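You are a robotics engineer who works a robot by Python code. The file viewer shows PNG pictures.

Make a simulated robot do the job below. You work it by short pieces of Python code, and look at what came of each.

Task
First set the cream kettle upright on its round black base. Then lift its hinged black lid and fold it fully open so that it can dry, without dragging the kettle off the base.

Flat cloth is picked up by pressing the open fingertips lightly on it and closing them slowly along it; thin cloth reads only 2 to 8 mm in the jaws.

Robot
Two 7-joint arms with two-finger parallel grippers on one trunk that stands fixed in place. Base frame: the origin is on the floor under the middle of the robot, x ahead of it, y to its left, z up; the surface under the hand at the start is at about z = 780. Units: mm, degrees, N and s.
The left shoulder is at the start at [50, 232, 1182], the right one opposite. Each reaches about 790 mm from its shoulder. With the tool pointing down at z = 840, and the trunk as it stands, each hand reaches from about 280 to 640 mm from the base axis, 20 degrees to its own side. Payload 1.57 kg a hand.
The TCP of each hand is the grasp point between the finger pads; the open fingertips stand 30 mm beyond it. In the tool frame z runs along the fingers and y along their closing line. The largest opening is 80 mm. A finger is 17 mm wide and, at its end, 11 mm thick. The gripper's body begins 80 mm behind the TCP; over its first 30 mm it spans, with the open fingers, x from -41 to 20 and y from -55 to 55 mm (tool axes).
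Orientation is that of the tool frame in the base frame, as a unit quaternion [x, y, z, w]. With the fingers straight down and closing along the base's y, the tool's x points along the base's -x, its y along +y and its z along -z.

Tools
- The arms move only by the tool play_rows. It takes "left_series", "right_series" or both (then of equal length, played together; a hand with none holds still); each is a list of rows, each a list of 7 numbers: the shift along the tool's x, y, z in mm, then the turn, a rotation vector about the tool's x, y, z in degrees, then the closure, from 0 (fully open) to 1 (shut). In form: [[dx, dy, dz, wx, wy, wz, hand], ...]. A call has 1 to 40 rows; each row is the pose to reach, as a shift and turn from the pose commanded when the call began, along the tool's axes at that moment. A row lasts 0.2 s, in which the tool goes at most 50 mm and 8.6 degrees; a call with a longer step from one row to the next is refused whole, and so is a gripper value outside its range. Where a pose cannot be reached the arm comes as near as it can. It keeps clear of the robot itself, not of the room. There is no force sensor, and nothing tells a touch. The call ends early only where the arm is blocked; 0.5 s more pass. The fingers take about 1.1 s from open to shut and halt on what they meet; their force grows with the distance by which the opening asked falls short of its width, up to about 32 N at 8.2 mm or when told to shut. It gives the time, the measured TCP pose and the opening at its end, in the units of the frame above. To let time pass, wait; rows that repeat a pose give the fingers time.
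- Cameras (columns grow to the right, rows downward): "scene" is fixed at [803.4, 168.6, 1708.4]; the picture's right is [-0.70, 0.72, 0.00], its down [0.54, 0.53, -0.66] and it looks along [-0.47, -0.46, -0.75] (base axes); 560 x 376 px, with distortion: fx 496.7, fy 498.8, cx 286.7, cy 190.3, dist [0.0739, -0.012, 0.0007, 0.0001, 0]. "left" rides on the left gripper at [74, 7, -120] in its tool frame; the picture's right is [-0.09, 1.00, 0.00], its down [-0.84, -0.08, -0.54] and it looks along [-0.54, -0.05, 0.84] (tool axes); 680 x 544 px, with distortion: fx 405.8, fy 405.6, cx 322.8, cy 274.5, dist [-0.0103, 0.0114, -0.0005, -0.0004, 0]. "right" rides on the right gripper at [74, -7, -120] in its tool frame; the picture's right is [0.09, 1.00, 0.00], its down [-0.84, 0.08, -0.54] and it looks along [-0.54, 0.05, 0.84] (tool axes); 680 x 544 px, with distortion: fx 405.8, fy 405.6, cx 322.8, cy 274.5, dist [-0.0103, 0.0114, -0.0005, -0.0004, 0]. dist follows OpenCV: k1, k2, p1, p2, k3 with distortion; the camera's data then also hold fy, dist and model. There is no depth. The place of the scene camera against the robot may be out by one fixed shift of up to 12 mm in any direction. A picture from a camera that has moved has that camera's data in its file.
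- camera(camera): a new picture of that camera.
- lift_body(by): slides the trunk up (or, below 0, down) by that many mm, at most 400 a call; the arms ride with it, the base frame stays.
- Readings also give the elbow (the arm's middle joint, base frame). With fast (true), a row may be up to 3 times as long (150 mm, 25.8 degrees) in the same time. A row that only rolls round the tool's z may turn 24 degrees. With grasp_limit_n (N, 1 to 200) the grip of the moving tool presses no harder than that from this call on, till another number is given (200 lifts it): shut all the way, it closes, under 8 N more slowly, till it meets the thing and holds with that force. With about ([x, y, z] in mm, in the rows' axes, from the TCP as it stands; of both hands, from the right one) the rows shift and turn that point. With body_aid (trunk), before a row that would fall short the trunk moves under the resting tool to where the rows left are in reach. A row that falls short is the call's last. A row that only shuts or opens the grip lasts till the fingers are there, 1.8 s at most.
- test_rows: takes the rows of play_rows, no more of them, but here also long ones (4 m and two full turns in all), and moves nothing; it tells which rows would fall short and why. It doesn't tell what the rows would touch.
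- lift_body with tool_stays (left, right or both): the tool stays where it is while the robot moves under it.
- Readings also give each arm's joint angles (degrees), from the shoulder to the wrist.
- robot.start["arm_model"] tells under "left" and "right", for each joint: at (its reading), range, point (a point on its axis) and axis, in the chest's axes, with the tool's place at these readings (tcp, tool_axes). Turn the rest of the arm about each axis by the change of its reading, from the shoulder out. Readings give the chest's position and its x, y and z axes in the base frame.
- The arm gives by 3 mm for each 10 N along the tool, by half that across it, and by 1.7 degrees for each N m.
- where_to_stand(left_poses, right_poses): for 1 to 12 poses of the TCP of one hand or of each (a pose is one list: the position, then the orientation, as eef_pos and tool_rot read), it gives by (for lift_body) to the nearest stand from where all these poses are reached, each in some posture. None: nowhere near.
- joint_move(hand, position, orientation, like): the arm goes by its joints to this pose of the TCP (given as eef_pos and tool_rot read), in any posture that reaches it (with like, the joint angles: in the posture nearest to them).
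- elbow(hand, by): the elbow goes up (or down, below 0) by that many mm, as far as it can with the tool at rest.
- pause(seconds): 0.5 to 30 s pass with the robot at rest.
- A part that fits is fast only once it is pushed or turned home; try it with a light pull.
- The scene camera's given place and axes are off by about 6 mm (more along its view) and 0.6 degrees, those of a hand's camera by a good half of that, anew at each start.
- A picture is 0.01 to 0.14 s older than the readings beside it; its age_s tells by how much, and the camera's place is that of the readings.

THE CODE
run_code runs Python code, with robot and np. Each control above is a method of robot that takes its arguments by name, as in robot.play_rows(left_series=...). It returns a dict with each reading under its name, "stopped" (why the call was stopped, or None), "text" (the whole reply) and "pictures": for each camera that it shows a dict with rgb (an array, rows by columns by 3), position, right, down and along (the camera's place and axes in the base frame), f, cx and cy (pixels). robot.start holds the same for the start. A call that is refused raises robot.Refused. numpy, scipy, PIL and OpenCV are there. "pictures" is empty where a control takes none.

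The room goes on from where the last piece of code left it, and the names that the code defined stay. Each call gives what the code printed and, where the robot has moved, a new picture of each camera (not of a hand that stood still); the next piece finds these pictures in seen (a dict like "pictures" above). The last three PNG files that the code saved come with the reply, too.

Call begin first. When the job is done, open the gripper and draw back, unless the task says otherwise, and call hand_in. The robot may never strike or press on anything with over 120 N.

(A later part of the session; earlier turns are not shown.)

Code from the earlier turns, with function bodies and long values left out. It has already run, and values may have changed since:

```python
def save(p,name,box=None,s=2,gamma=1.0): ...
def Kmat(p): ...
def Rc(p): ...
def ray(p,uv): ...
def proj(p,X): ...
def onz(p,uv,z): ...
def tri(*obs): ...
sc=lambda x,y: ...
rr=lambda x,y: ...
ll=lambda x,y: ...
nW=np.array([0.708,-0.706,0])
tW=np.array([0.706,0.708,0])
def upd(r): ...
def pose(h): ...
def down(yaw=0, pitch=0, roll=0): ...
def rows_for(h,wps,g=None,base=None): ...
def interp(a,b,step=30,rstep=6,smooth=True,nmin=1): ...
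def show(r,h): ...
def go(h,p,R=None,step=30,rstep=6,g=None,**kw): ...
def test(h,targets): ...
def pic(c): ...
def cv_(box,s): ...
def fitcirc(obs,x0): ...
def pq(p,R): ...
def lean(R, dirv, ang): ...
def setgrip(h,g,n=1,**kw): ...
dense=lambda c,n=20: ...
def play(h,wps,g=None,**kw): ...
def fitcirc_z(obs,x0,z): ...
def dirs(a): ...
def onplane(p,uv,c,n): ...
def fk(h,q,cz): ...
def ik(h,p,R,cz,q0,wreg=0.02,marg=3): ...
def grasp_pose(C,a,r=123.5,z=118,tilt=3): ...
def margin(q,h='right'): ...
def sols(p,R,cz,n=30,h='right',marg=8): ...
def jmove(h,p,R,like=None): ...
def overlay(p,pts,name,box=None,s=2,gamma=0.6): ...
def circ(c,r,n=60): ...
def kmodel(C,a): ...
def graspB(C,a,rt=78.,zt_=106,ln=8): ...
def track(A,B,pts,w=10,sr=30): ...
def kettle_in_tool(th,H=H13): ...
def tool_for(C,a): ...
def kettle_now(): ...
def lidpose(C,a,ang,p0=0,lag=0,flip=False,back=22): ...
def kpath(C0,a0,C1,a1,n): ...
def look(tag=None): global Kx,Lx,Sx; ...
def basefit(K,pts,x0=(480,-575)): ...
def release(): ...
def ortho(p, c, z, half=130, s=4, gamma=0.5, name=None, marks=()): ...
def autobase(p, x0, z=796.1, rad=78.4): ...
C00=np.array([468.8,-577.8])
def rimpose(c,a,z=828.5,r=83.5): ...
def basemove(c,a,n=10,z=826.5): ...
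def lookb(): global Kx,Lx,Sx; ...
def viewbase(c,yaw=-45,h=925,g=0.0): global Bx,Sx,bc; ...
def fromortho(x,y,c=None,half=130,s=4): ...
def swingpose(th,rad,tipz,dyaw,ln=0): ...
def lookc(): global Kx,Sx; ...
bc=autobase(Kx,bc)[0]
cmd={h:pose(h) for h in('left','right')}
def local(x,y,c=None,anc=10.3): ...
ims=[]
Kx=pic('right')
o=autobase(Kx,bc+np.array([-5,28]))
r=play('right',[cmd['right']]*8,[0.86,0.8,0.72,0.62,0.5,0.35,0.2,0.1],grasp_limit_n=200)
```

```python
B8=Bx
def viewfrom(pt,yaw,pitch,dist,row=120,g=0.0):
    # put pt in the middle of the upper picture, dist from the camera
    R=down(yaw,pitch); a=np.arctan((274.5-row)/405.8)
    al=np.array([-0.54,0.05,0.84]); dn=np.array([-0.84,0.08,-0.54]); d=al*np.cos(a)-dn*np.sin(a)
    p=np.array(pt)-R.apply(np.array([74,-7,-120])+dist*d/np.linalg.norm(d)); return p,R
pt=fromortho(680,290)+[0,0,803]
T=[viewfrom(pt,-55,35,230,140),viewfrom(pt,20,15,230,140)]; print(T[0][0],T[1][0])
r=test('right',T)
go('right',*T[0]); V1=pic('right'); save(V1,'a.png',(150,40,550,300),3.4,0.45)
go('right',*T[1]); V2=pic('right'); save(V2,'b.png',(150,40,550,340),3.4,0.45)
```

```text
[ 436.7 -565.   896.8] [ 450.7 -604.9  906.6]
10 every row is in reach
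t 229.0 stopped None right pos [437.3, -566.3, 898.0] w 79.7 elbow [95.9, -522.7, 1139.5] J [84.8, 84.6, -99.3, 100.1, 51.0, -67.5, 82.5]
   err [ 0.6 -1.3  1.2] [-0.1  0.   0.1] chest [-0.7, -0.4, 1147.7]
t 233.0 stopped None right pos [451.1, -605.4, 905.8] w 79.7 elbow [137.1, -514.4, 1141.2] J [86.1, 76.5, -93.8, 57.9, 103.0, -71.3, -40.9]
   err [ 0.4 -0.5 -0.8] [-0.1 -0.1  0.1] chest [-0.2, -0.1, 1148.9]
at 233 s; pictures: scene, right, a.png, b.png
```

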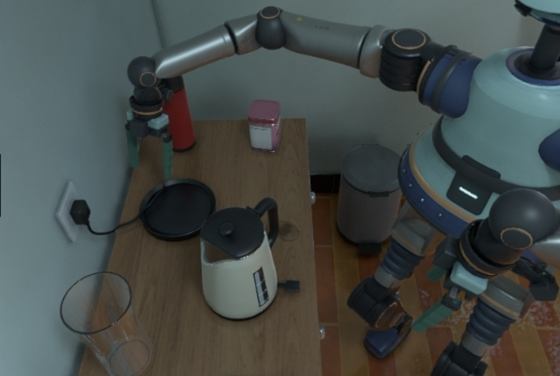

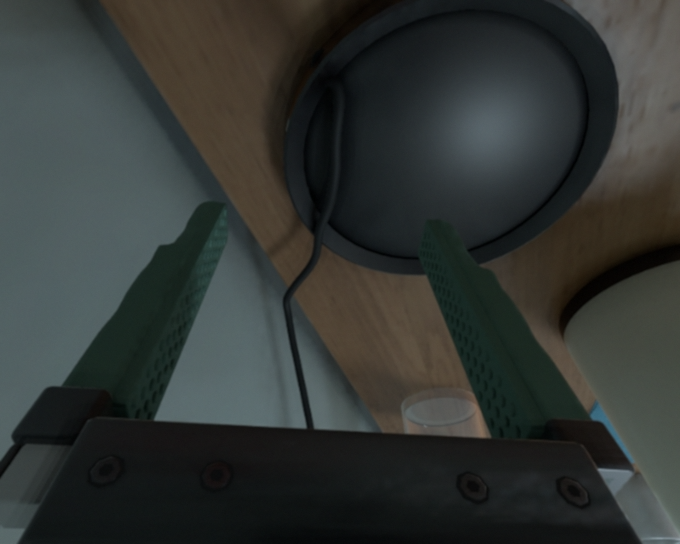

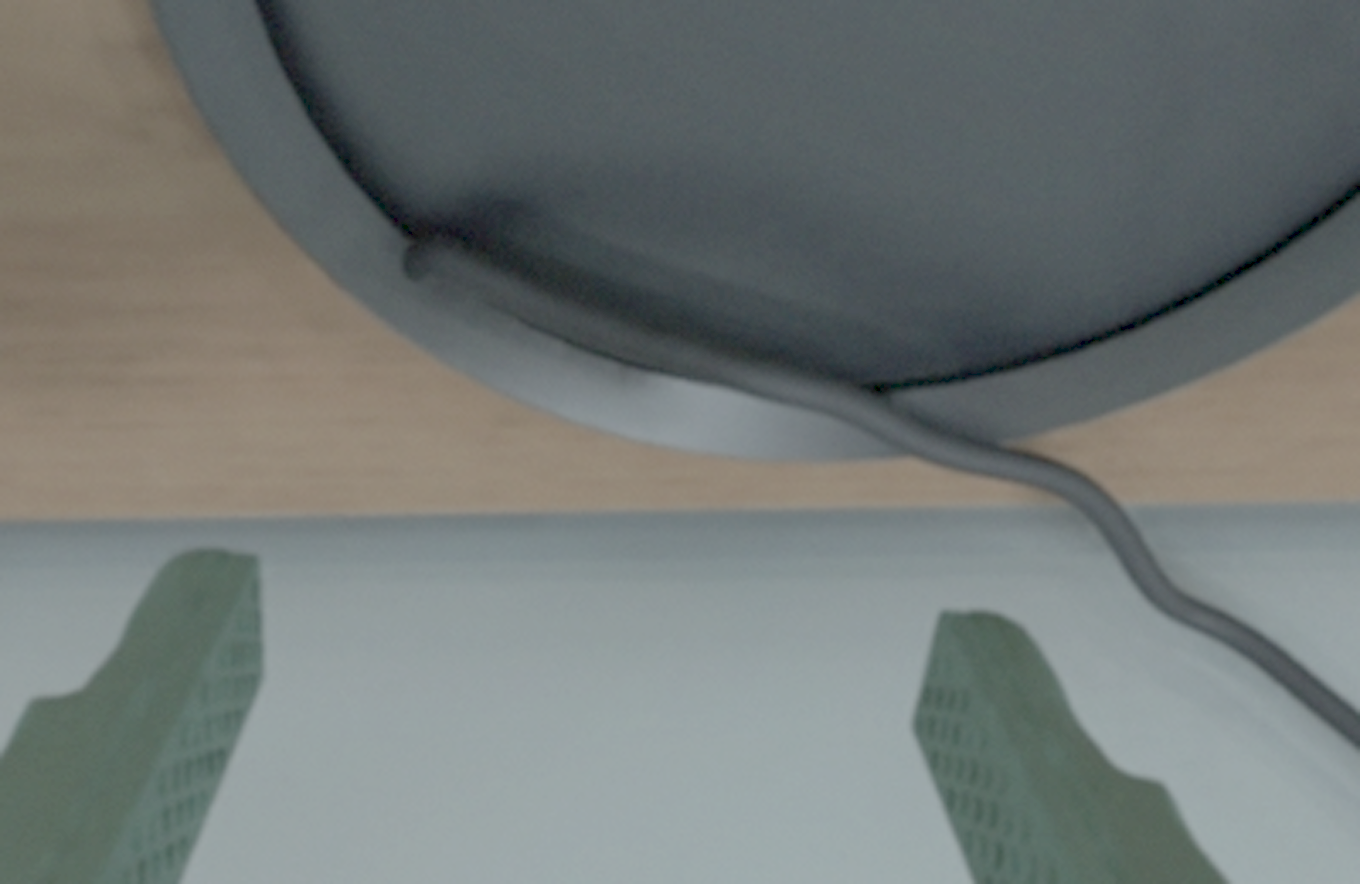

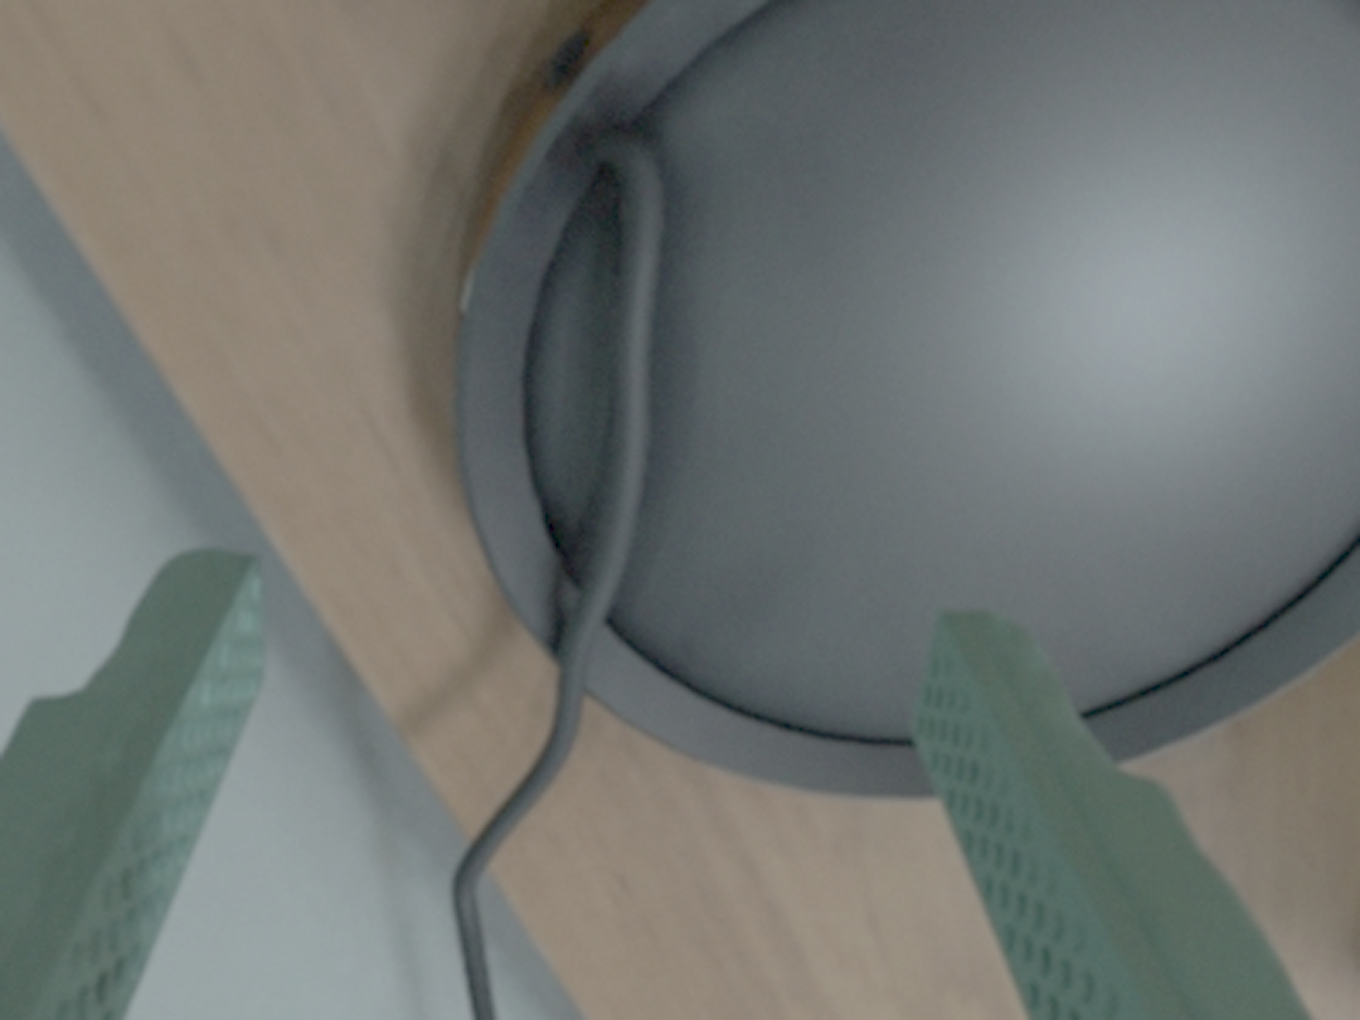

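```python
gv=cv_((150,40),3.4)
c1_=autobase(V1,bc)[0]; c2_=autobase(V2,bc)[0]; print(c1_,c2_,bc)
def shifted(p,c):
    q=dict(p); q['position']=np.array(p['position'])+np.r_[bc-c,0]; return q
V1s,V2s=shifted(V1,c1_),shifted(V2,c2_)
a1=[gv(*q) for q in [(418,262),(445,256),(490,280),(550,312),(630,345),(720,368),(820,395),(880,425),(930,448),(1000,463),(1070,482),(1120,540),(1165,595),(1240,640)]]
a2=dense([gv(*q) for q in [(605,148),(630,150),(643,175),(644,220),(636,310),(633,410),(622,510),(600,590),(575,655),(566,730),(535,790),(490,845),(465,885),(470,950),(485,1015)]],30)
def pol(q):
    d=np.array([q[0]-bc[0],q[1]-bc[1],0]); return 't %.1f n %.1f r %.1f ang %.1f z %.1f'%(d@tW,d@nW,np.hypot(d[0],d[1]),np.degrees(np.arctan2(d@nW,d@tW)),q[2])
for u_ in a1:
    a=min(((tri((V1s,u_),(V2s,tuple(v_)))) for v_ in a2),key=lambda t:t[1][0]); print(pol(a[0]),a[1])
print(pol(onz(V2s,gv(570,58),790)))
```

```text
[ 449.5 -533.9] [ 450.4 -536. ] [ 448.6 -534.2]
t -64.6 n 39.3 r 75.6 ang 148.7 z 802.9 [0.0, 0.0]
t -60.5 n 38.7 r 71.8 ang 147.4 z 802.5 [0.0, 0.0]
t -53.9 n 40.8 r 67.6 ang 142.8 z 805.2 [0.1, 0.1]
t -45.1 n 44.7 r 63.6 ang 135.3 z 808.1 [0.0, 0.0]
t -33.3 n 49.2 r 59.4 ang 124.1 z 810.8 [0.0, 0.0]
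t -19.9 n 54.9 r 58.4 ang 109.9 z 810.8 [0.0, 0.0]
t -4.1 n 63.2 r 63.3 ang 93.7 z 809.8 [0.1, 0.1]
t 5.6 n 69.6 r 69.8 ang 85.4 z 810.6 [0.1, 0.1]
t 14.5 n 76.2 r 77.5 ang 79.2 z 810.5 [0.0, 0.0]
t 26.9 n 82.5 r 86.8 ang 72.0 z 809.0 [0.1, 0.1]
t 40.2 n 90.1 r 98.6 ang 66.0 z 807.8 [0.1, 0.1]
t 51.1 n 102.1 r 114.2 ang 63.4 z 811.7 [0.1, 0.1]
t 62.6 n 116.8 r 132.5 ang 61.8 z 814.4 [0.1, 0.1]
t 78.4 n 125.7 r 148.2 ang 58.0 z 819.0 [0.1, 0.1]
t -74.7 n 45.0 r 87.2 ang 148.9 z 790.0
at 233 s; pictures: none, as the robot has not moved
```

```python
def radial(ang): a=np.radians(ang); return np.cos(a)*tW+np.sin(a)*nW
def spreadpose(c,ang,ra,w,zf,tilt=7):
    e=radial(ang); yaw=np.degrees(np.arctan2(e[1],e[0]))+90
    R=lean(down(yaw),e,tilt)
    foot=np.array([c[0],c[1],0])+(ra-4)*e+[0,0,zf]
    return foot-R.apply([0,w/2+4,30]),R
cS=np.array([449.5,-534.8]); angS=128
p,R=spreadpose(cS,angS,12,28,796)
r=test('right',[(p+[0,0,60],R),(p,R),spreadpose(cS,angS,12,80,793)])
go('right',p+[0,0,60],R,g=1-28/80)
go('right',p+[0,0,6],R,step=15)
go('right',p+[0,0,0],R,step=3)
go('right',p+[0,0,-3],R,step=2)
Kx=pic('right'); save(Kx,'a.png',(100,40,500,340),3.4,0.45)
```

```text
4 every row is in reach
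t 234.5 stopped None right pos [452.2, -557.6, 887.7] w 28.3 elbow [167.9, -500.5, 1143.3] J [87.9, 70.3, -98.1, 68.5, 86.0, -79.1, -7.9]
   err [-0.  -0.8 -0.3] [-0.1 -0.5  0.2] chest [-0.3, -0.2, 1148.9]
t 236.0 stopped None right pos [451.9, -558.0, 832.8] w 28.3 elbow [178.2, -496.9, 1126.8] J [80.5, 67.8, -98.6, 65.0, 86.9, -71.3, -8.0]
   err [-0.3 -1.2 -1.2] [-0.1 -0.4  0.2] chest [-0.2, -0.1, 1149.0]
t 236.8 stopped None right pos [450.8, -558.3, 829.1] w 28.3 elbow [175.9, -499.7, 1123.4] J [79.8, 67.8, -98.7, 64.9, 87.0, -70.6, -8.0]
   err [-1.4 -1.5  1.1] [ 0.  -0.4  0.2] chest [-0.5, 0.2, 1149.0]
t 237.2 stopped None right pos [450.8, -558.4, 829.0] w 28.3 elbow [176.1, -497.3, 1121.6] J [79.6, 67.6, -98.5, 64.4, 87.3, -70.6, -8.4]
   err [-1.4 -1.6  4. ] [ 0.1 -0.1  0.2] chest [-0.9, 0.0, 1149.6]
at 237 s; pictures: scene, right, a.png
```

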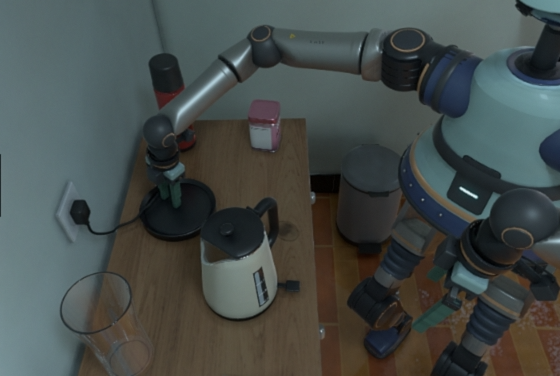

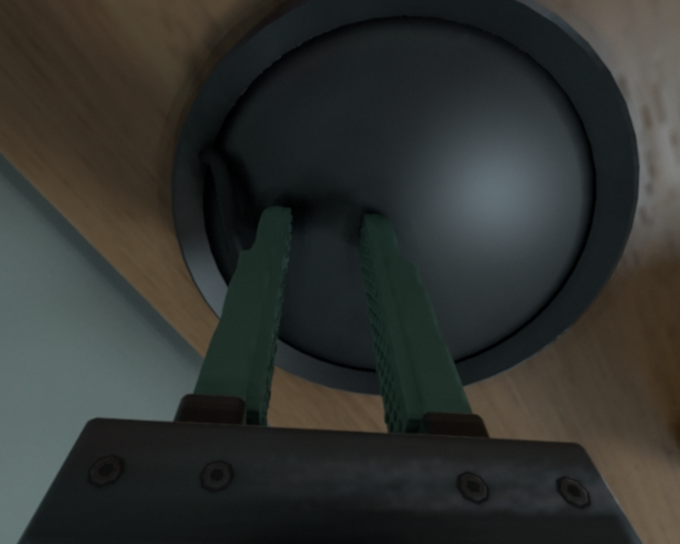

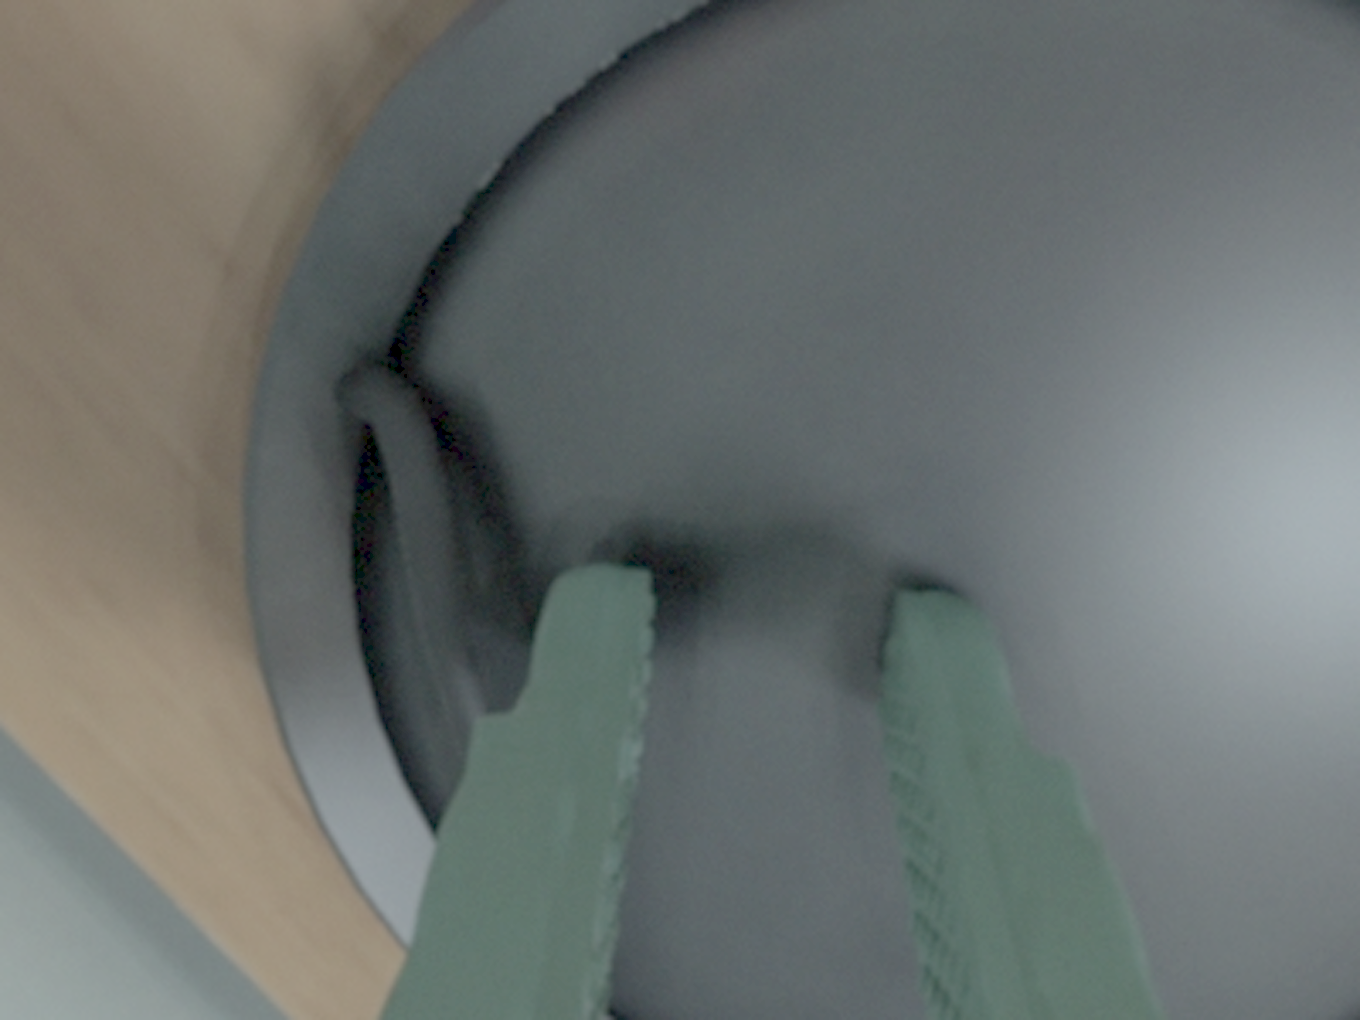

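```python
def spread(w0,w1,zf=793.5,step=4,c=None,ang=None,ra=12,tilt=7):
    ws=np.linspace(w0,w1,int(round(abs(w1-w0)/step))+1)[1:]
    return play('right',[spreadpose(cS if c is None else c,angS if ang is None else ang,ra,w,zf,tilt) for w in ws],[1-w/80 for w in ws])
spread(28,56)
Kx=pic('right'); save(Kx,'a.png',(100,40,500,340),3.4,0.45); save(pic('scene'),'b.png',(60,150,220,270),7,0.5)
```

```text
t 239.0 stopped None right pos [454.0, -569.9, 829.0] w 54.8 elbow [184.7, -493.2, 1120.8] J [79.2, 66.3, -97.7, 59.7, 88.5, -71.0, -12.1]
   err [0.  0.7 1.8] [ 0.4 -0.  -0.1] chest [-0.7, -0.1, 1149.4]
at 239 s; pictures: scene, right, a.png, b.png
```

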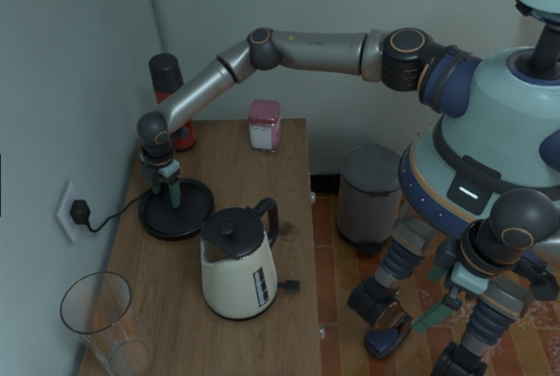

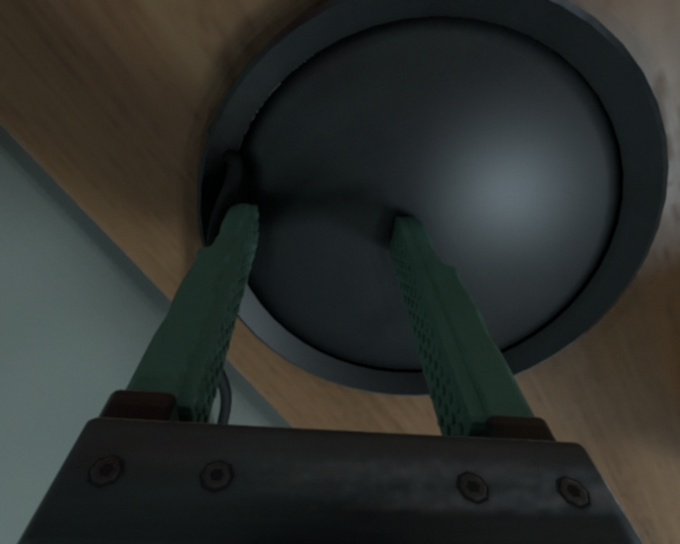

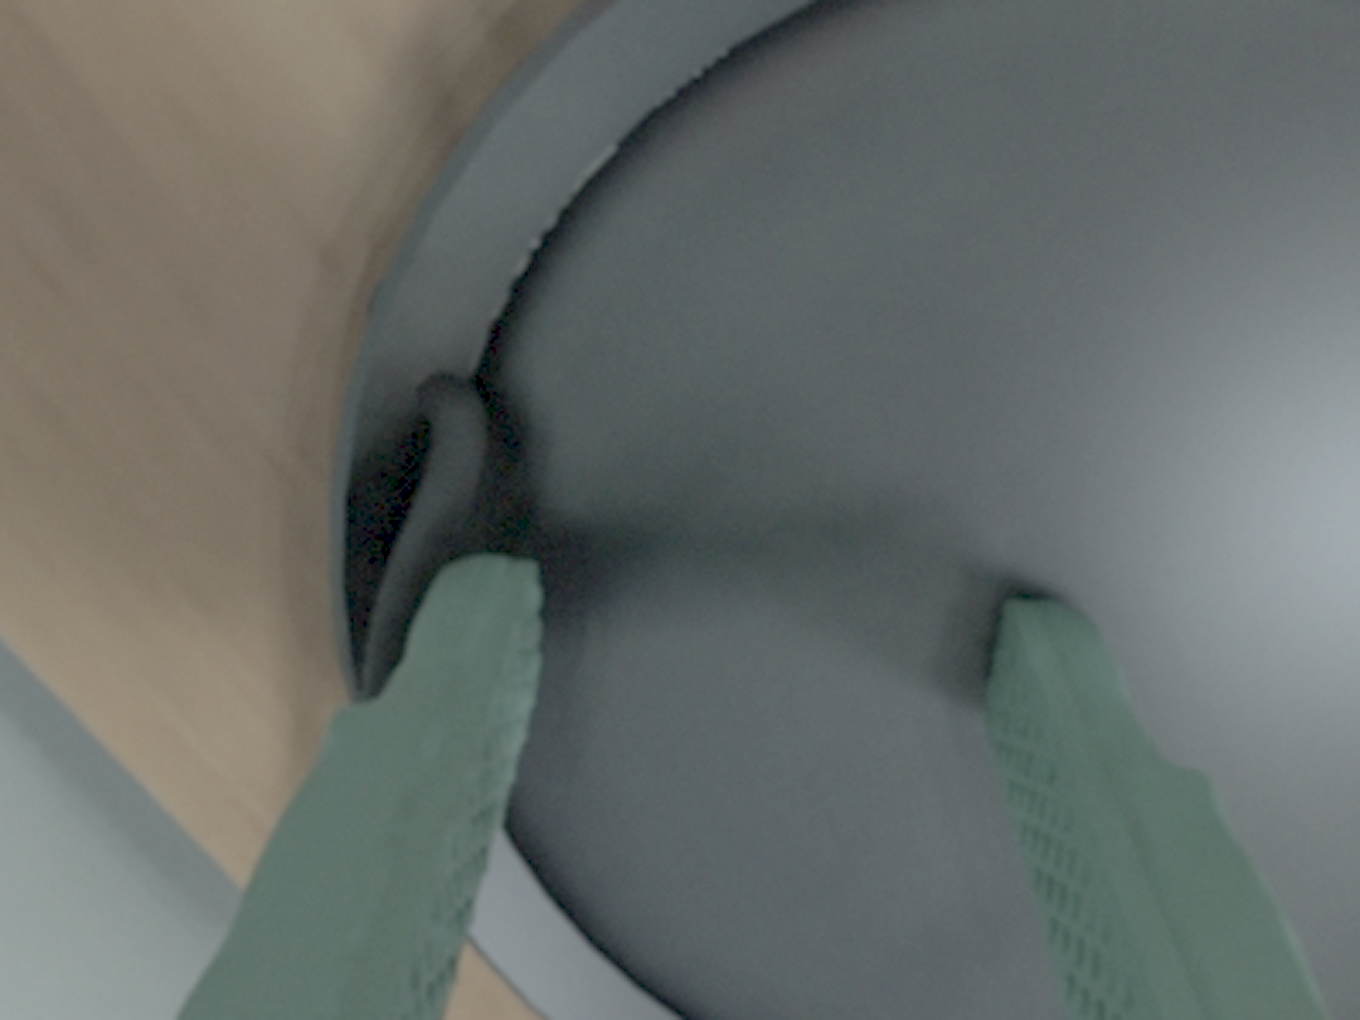

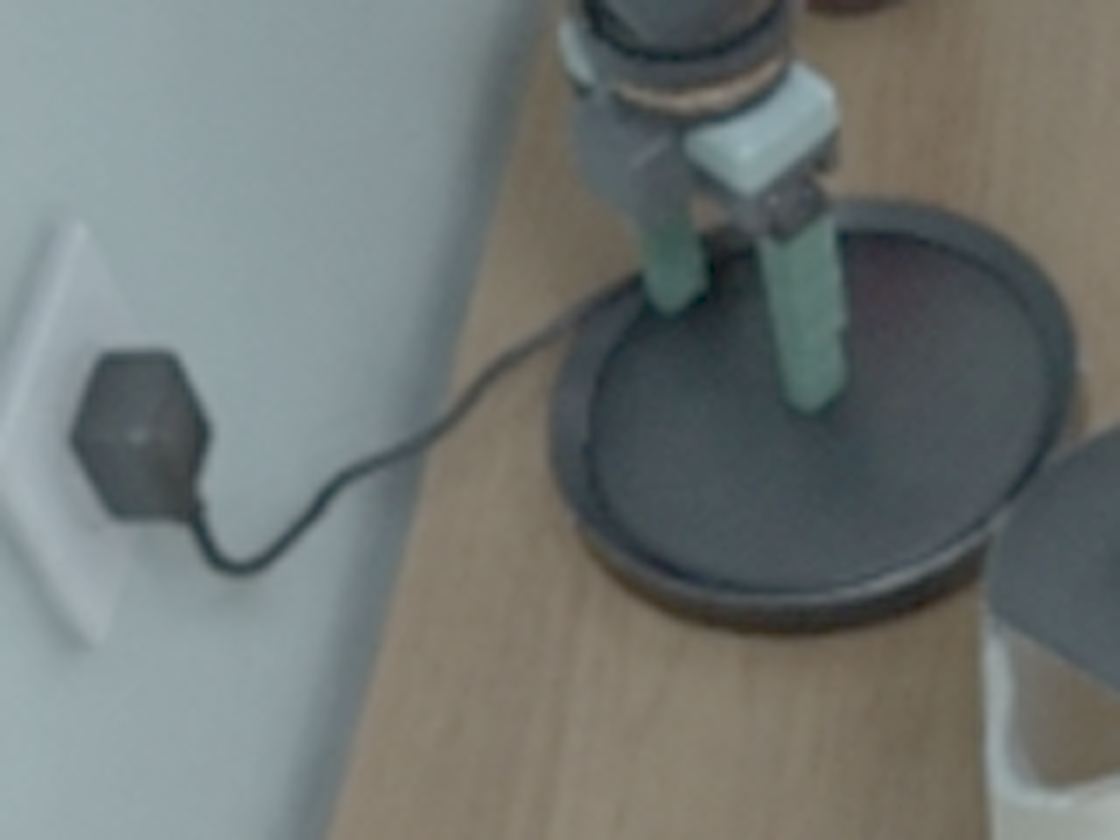

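```python
spread(56,68,zf=792.8)
Kx=pic('right'); save(Kx,'a.png',(100,40,500,340),3.4,0.45); save(pic('scene'),'b.png',(60,150,220,270),7,0.5)
```

```text
t 239.8 stopped None right pos [454.7, -575.8, 829.6] w 66.1 elbow [185.0, -492.9, 1121.5] J [79.0, 66.1, -97.3, 58.2, 89.3, -71.1, -13.4]
   err [0.  0.7 2.4] [ 0.8 -0.2 -0.3] chest [-0.6, -0.1, 1149.4]
at 240 s; pictures: scene, right, a.png, b.png
```

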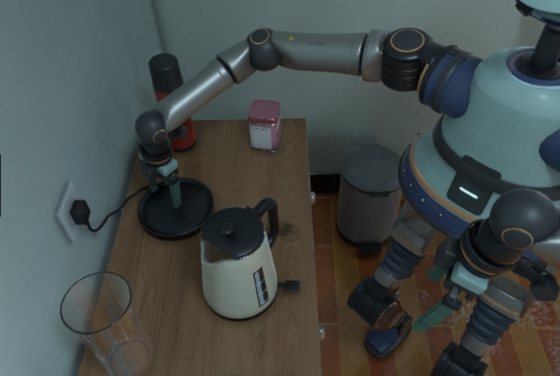

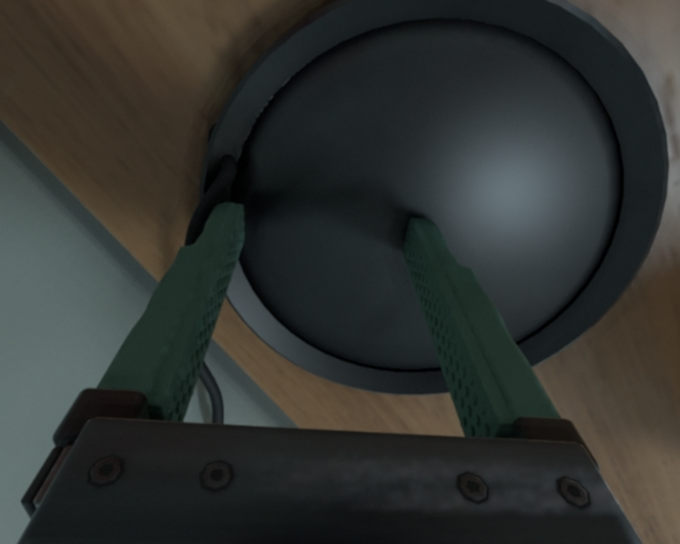

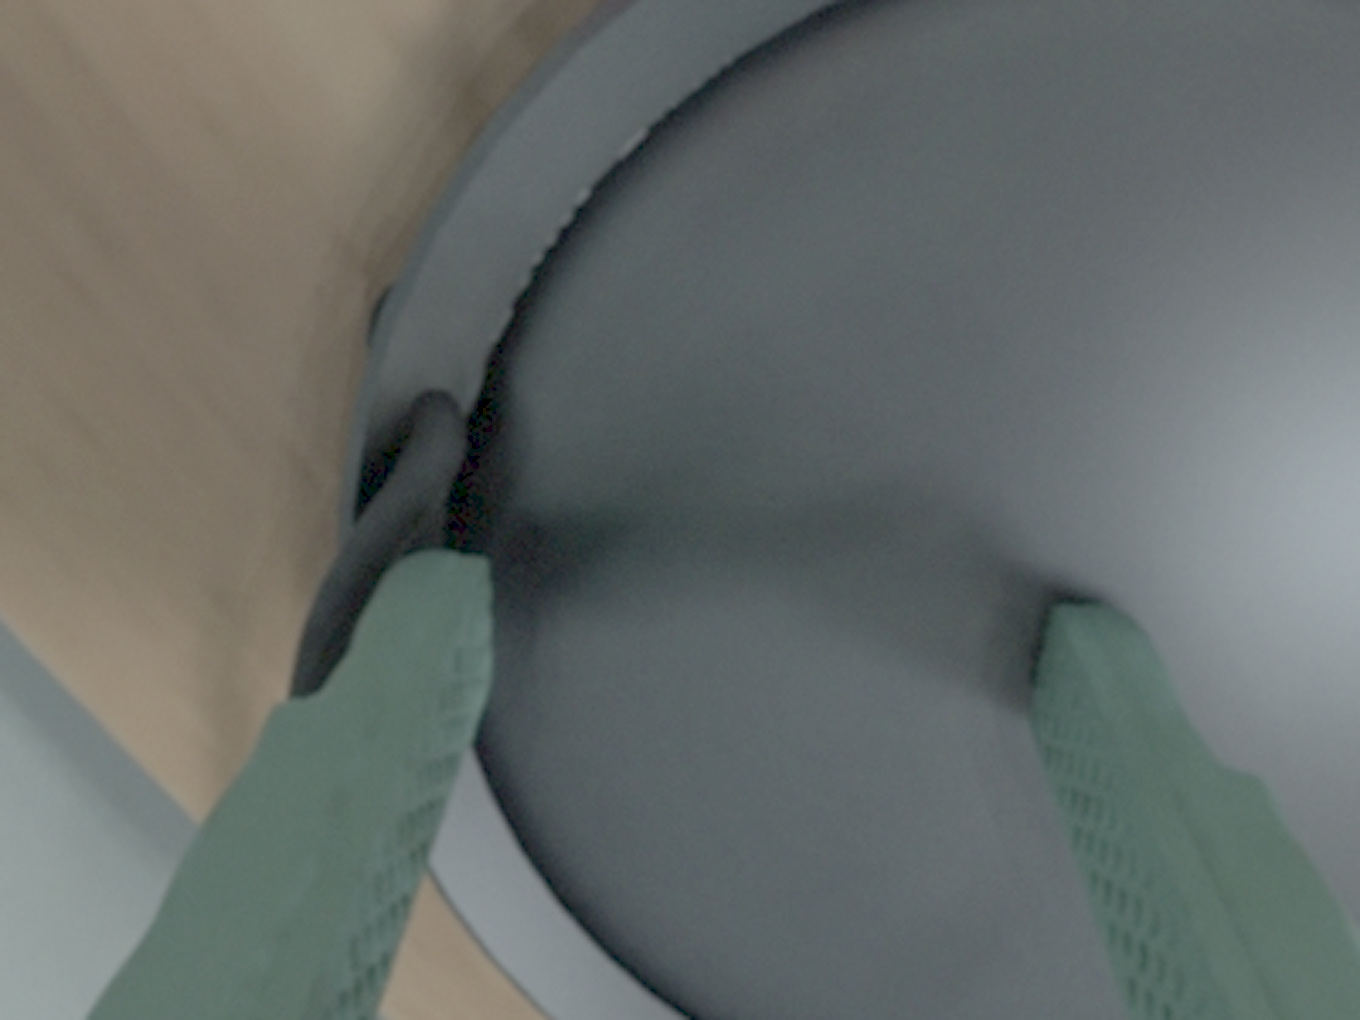

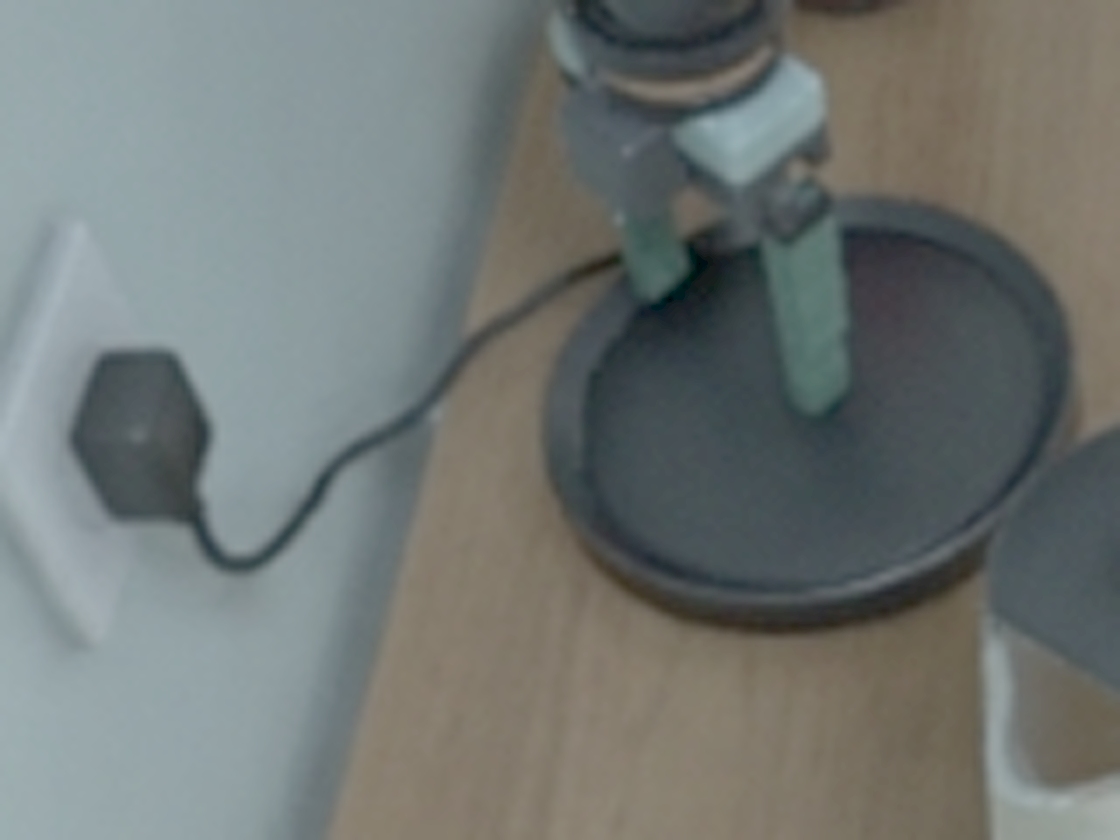

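```python
spread(68,80,zf=792.3)
r=upd(robot.pause(seconds=2)); show(r,'right')
Kx=pic('right'); save(Kx,'a.png',(100,40,500,340),3.4,0.45); save(pic('scene'),'b.png',(60,150,220,270),7,0.5)
```

```text
t 240.7 stopped None right pos [455.8, -580.1, 830.9] w 77.7 elbow [187.4, -489.8, 1121.0] J [78.8, 65.3, -97.1, 55.8, 89.7, -71.5, -15.2]
   err [0.4 2.3 3.5] [ 0.9  0.1 -0.2] chest [-0.8, 0.1, 1149.5]
t 242.7 stopped None right pos [455.9, -580.5, 830.9] w 78.4 elbow [187.4, -489.8, 1121.0] J [78.8, 65.3, -97.0, 55.7, 89.8, -71.5, -15.4]
   err [0.5 1.9 3.5] [0.9 0.1 0. ] chest [-0.8, 0.1, 1149.5]
at 243 s; pictures: scene, right, a.png, b.png
```

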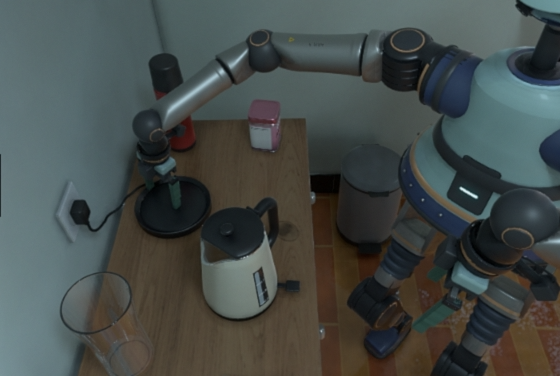

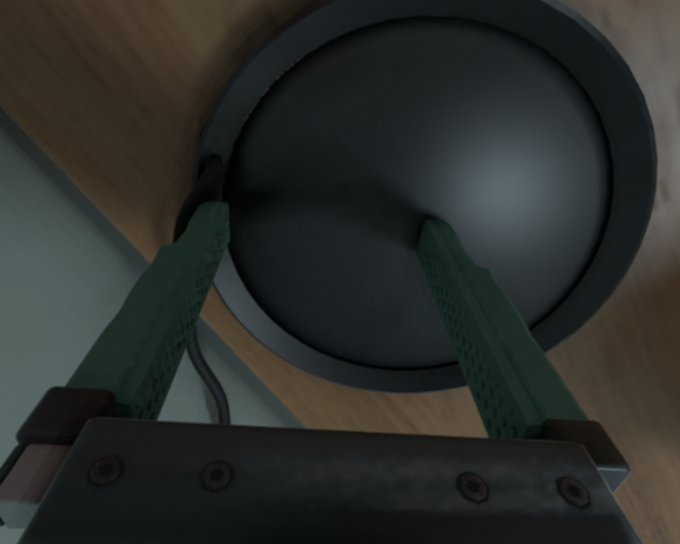

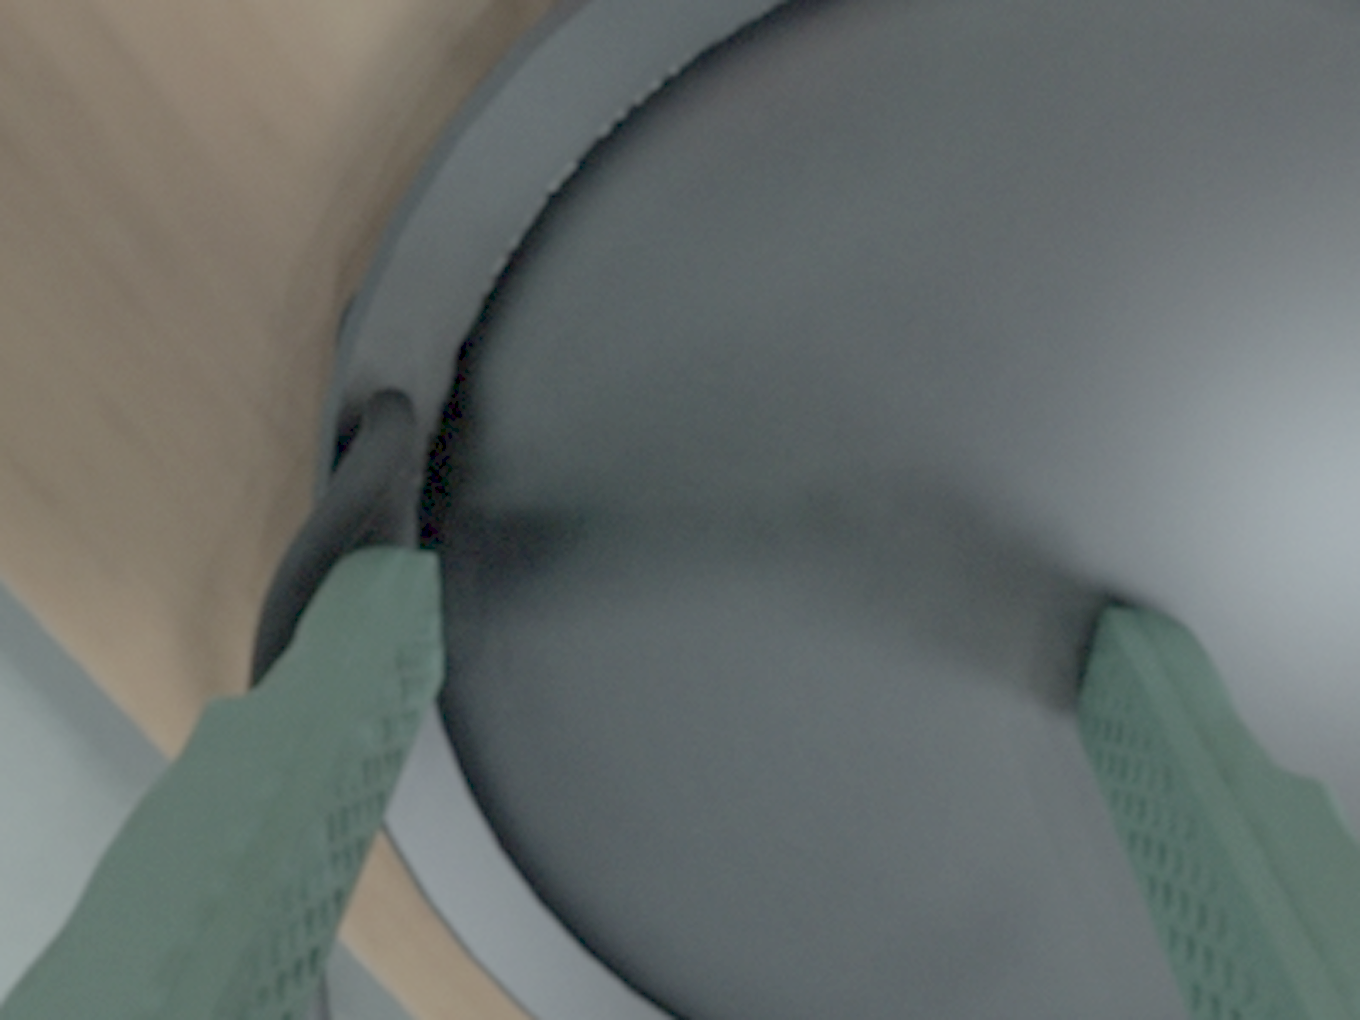

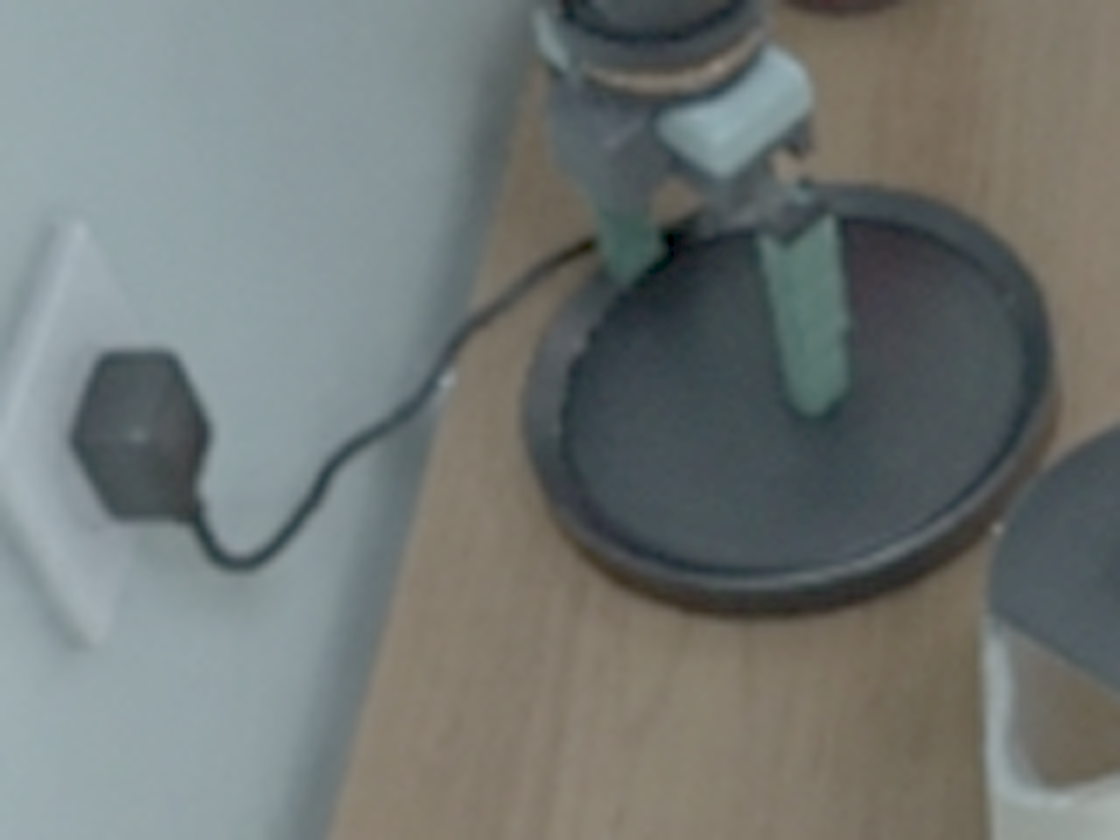

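```python
spread(80,44,zf=794)
go('right',cmd['right'][0]+[0,0,25],step=8)
go('right',cmd['right'][0]+[-15,15,50])
def cordviews(c,ang=125):
    global V1,V2,bc
    pt=np.array([c[0],c[1],803])+62*radial(ang)
    go('right',*viewfrom(pt,-55,35,230,140),g=0.0); V1=pic('right')
    go('right',*viewfrom(pt,15,12,240,160)); V2=pic('right')
    c1=autobase(V1,c)[0]; c2=autobase(V2,c)[0]; bc=(c1+c2)/2; d=np.r_[bc-C00,0]
    print(c1,c2,'shift t,n,abs',round(d@tW,1),round(d@nW,1),round(np.linalg.norm(d),1))
    V1=shifted(V1,c1); V2=shifted(V2,c2)
    save(V1,'a.png',(150,40,550,300),3.4,0.45); save(V2,'b.png',(150,40,550,340),3.4,0.45); save(pic('scene'),'c.png',(60,150,220,270),7,0.5)
cordviews(np.array([451.,-546.]))
```

```text
t 244.7 stopped None right pos [452.9, -568.6, 828.4] w 43.0 elbow [181.0, -496.9, 1122.1] J [82.8, 67.0, -102.5, 61.9, 89.7, -70.0, -10.4]
   err [-0.3 -3.9  1.5] [ 0.1 -0.6 -0.1] chest [-0.5, -0.1, 1145.4]
t 246.0 stopped None right pos [453.0, -565.5, 850.8] w 43.7 elbow [175.0, -496.8, 1130.6] J [85.4, 68.5, -101.4, 64.4, 88.3, -73.7, -9.7]
   err [-0.2 -0.8 -1.1] [ 0.1 -0.3 -0.2] chest [-0.1, -0.3, 1145.3]
t 247.1 stopped None right pos [437.3, -549.5, 902.4] w 43.7 elbow [149.1, -509.6, 1141.8] J [91.2, 74.1, -98.5, 75.3, 85.3, -82.0, -5.0]
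   err [-0.9  0.2  0.5] [ 0.1 -0.4 -0.2] chest [-0.1, -0.3, 1145.3]
t 250.5 stopped None right pos [437.9, -569.8, 895.9] w 79.4 elbow [98.0, -522.7, 1136.4] J [83.3, 84.6, -97.6, 99.4, 50.9, -67.3, 82.0]
   err [ 0.4 -0.8 -0.9] [-0.2 -0.1 -0.1] chest [-0.1, -0.3, 1145.3]
t 254.2 stopped None right pos [442.5, -611.7, 909.8] w 79.4 elbow [137.0, -513.9, 1143.5] J [84.5, 76.5, -90.2, 58.0, 98.9, -74.6, -34.9]
   err [-0.9 -0.4 -1.1] [ 0.1 -0.1  0. ] chest [-0.8, -0.2, 1150.4]
[ 453.9 -552.3] [ 452.5 -553.8] shift t,n,abs 6.5 -28.5 29.2
at 254 s; pictures: scene, right, a.png, b.png, c.png
```

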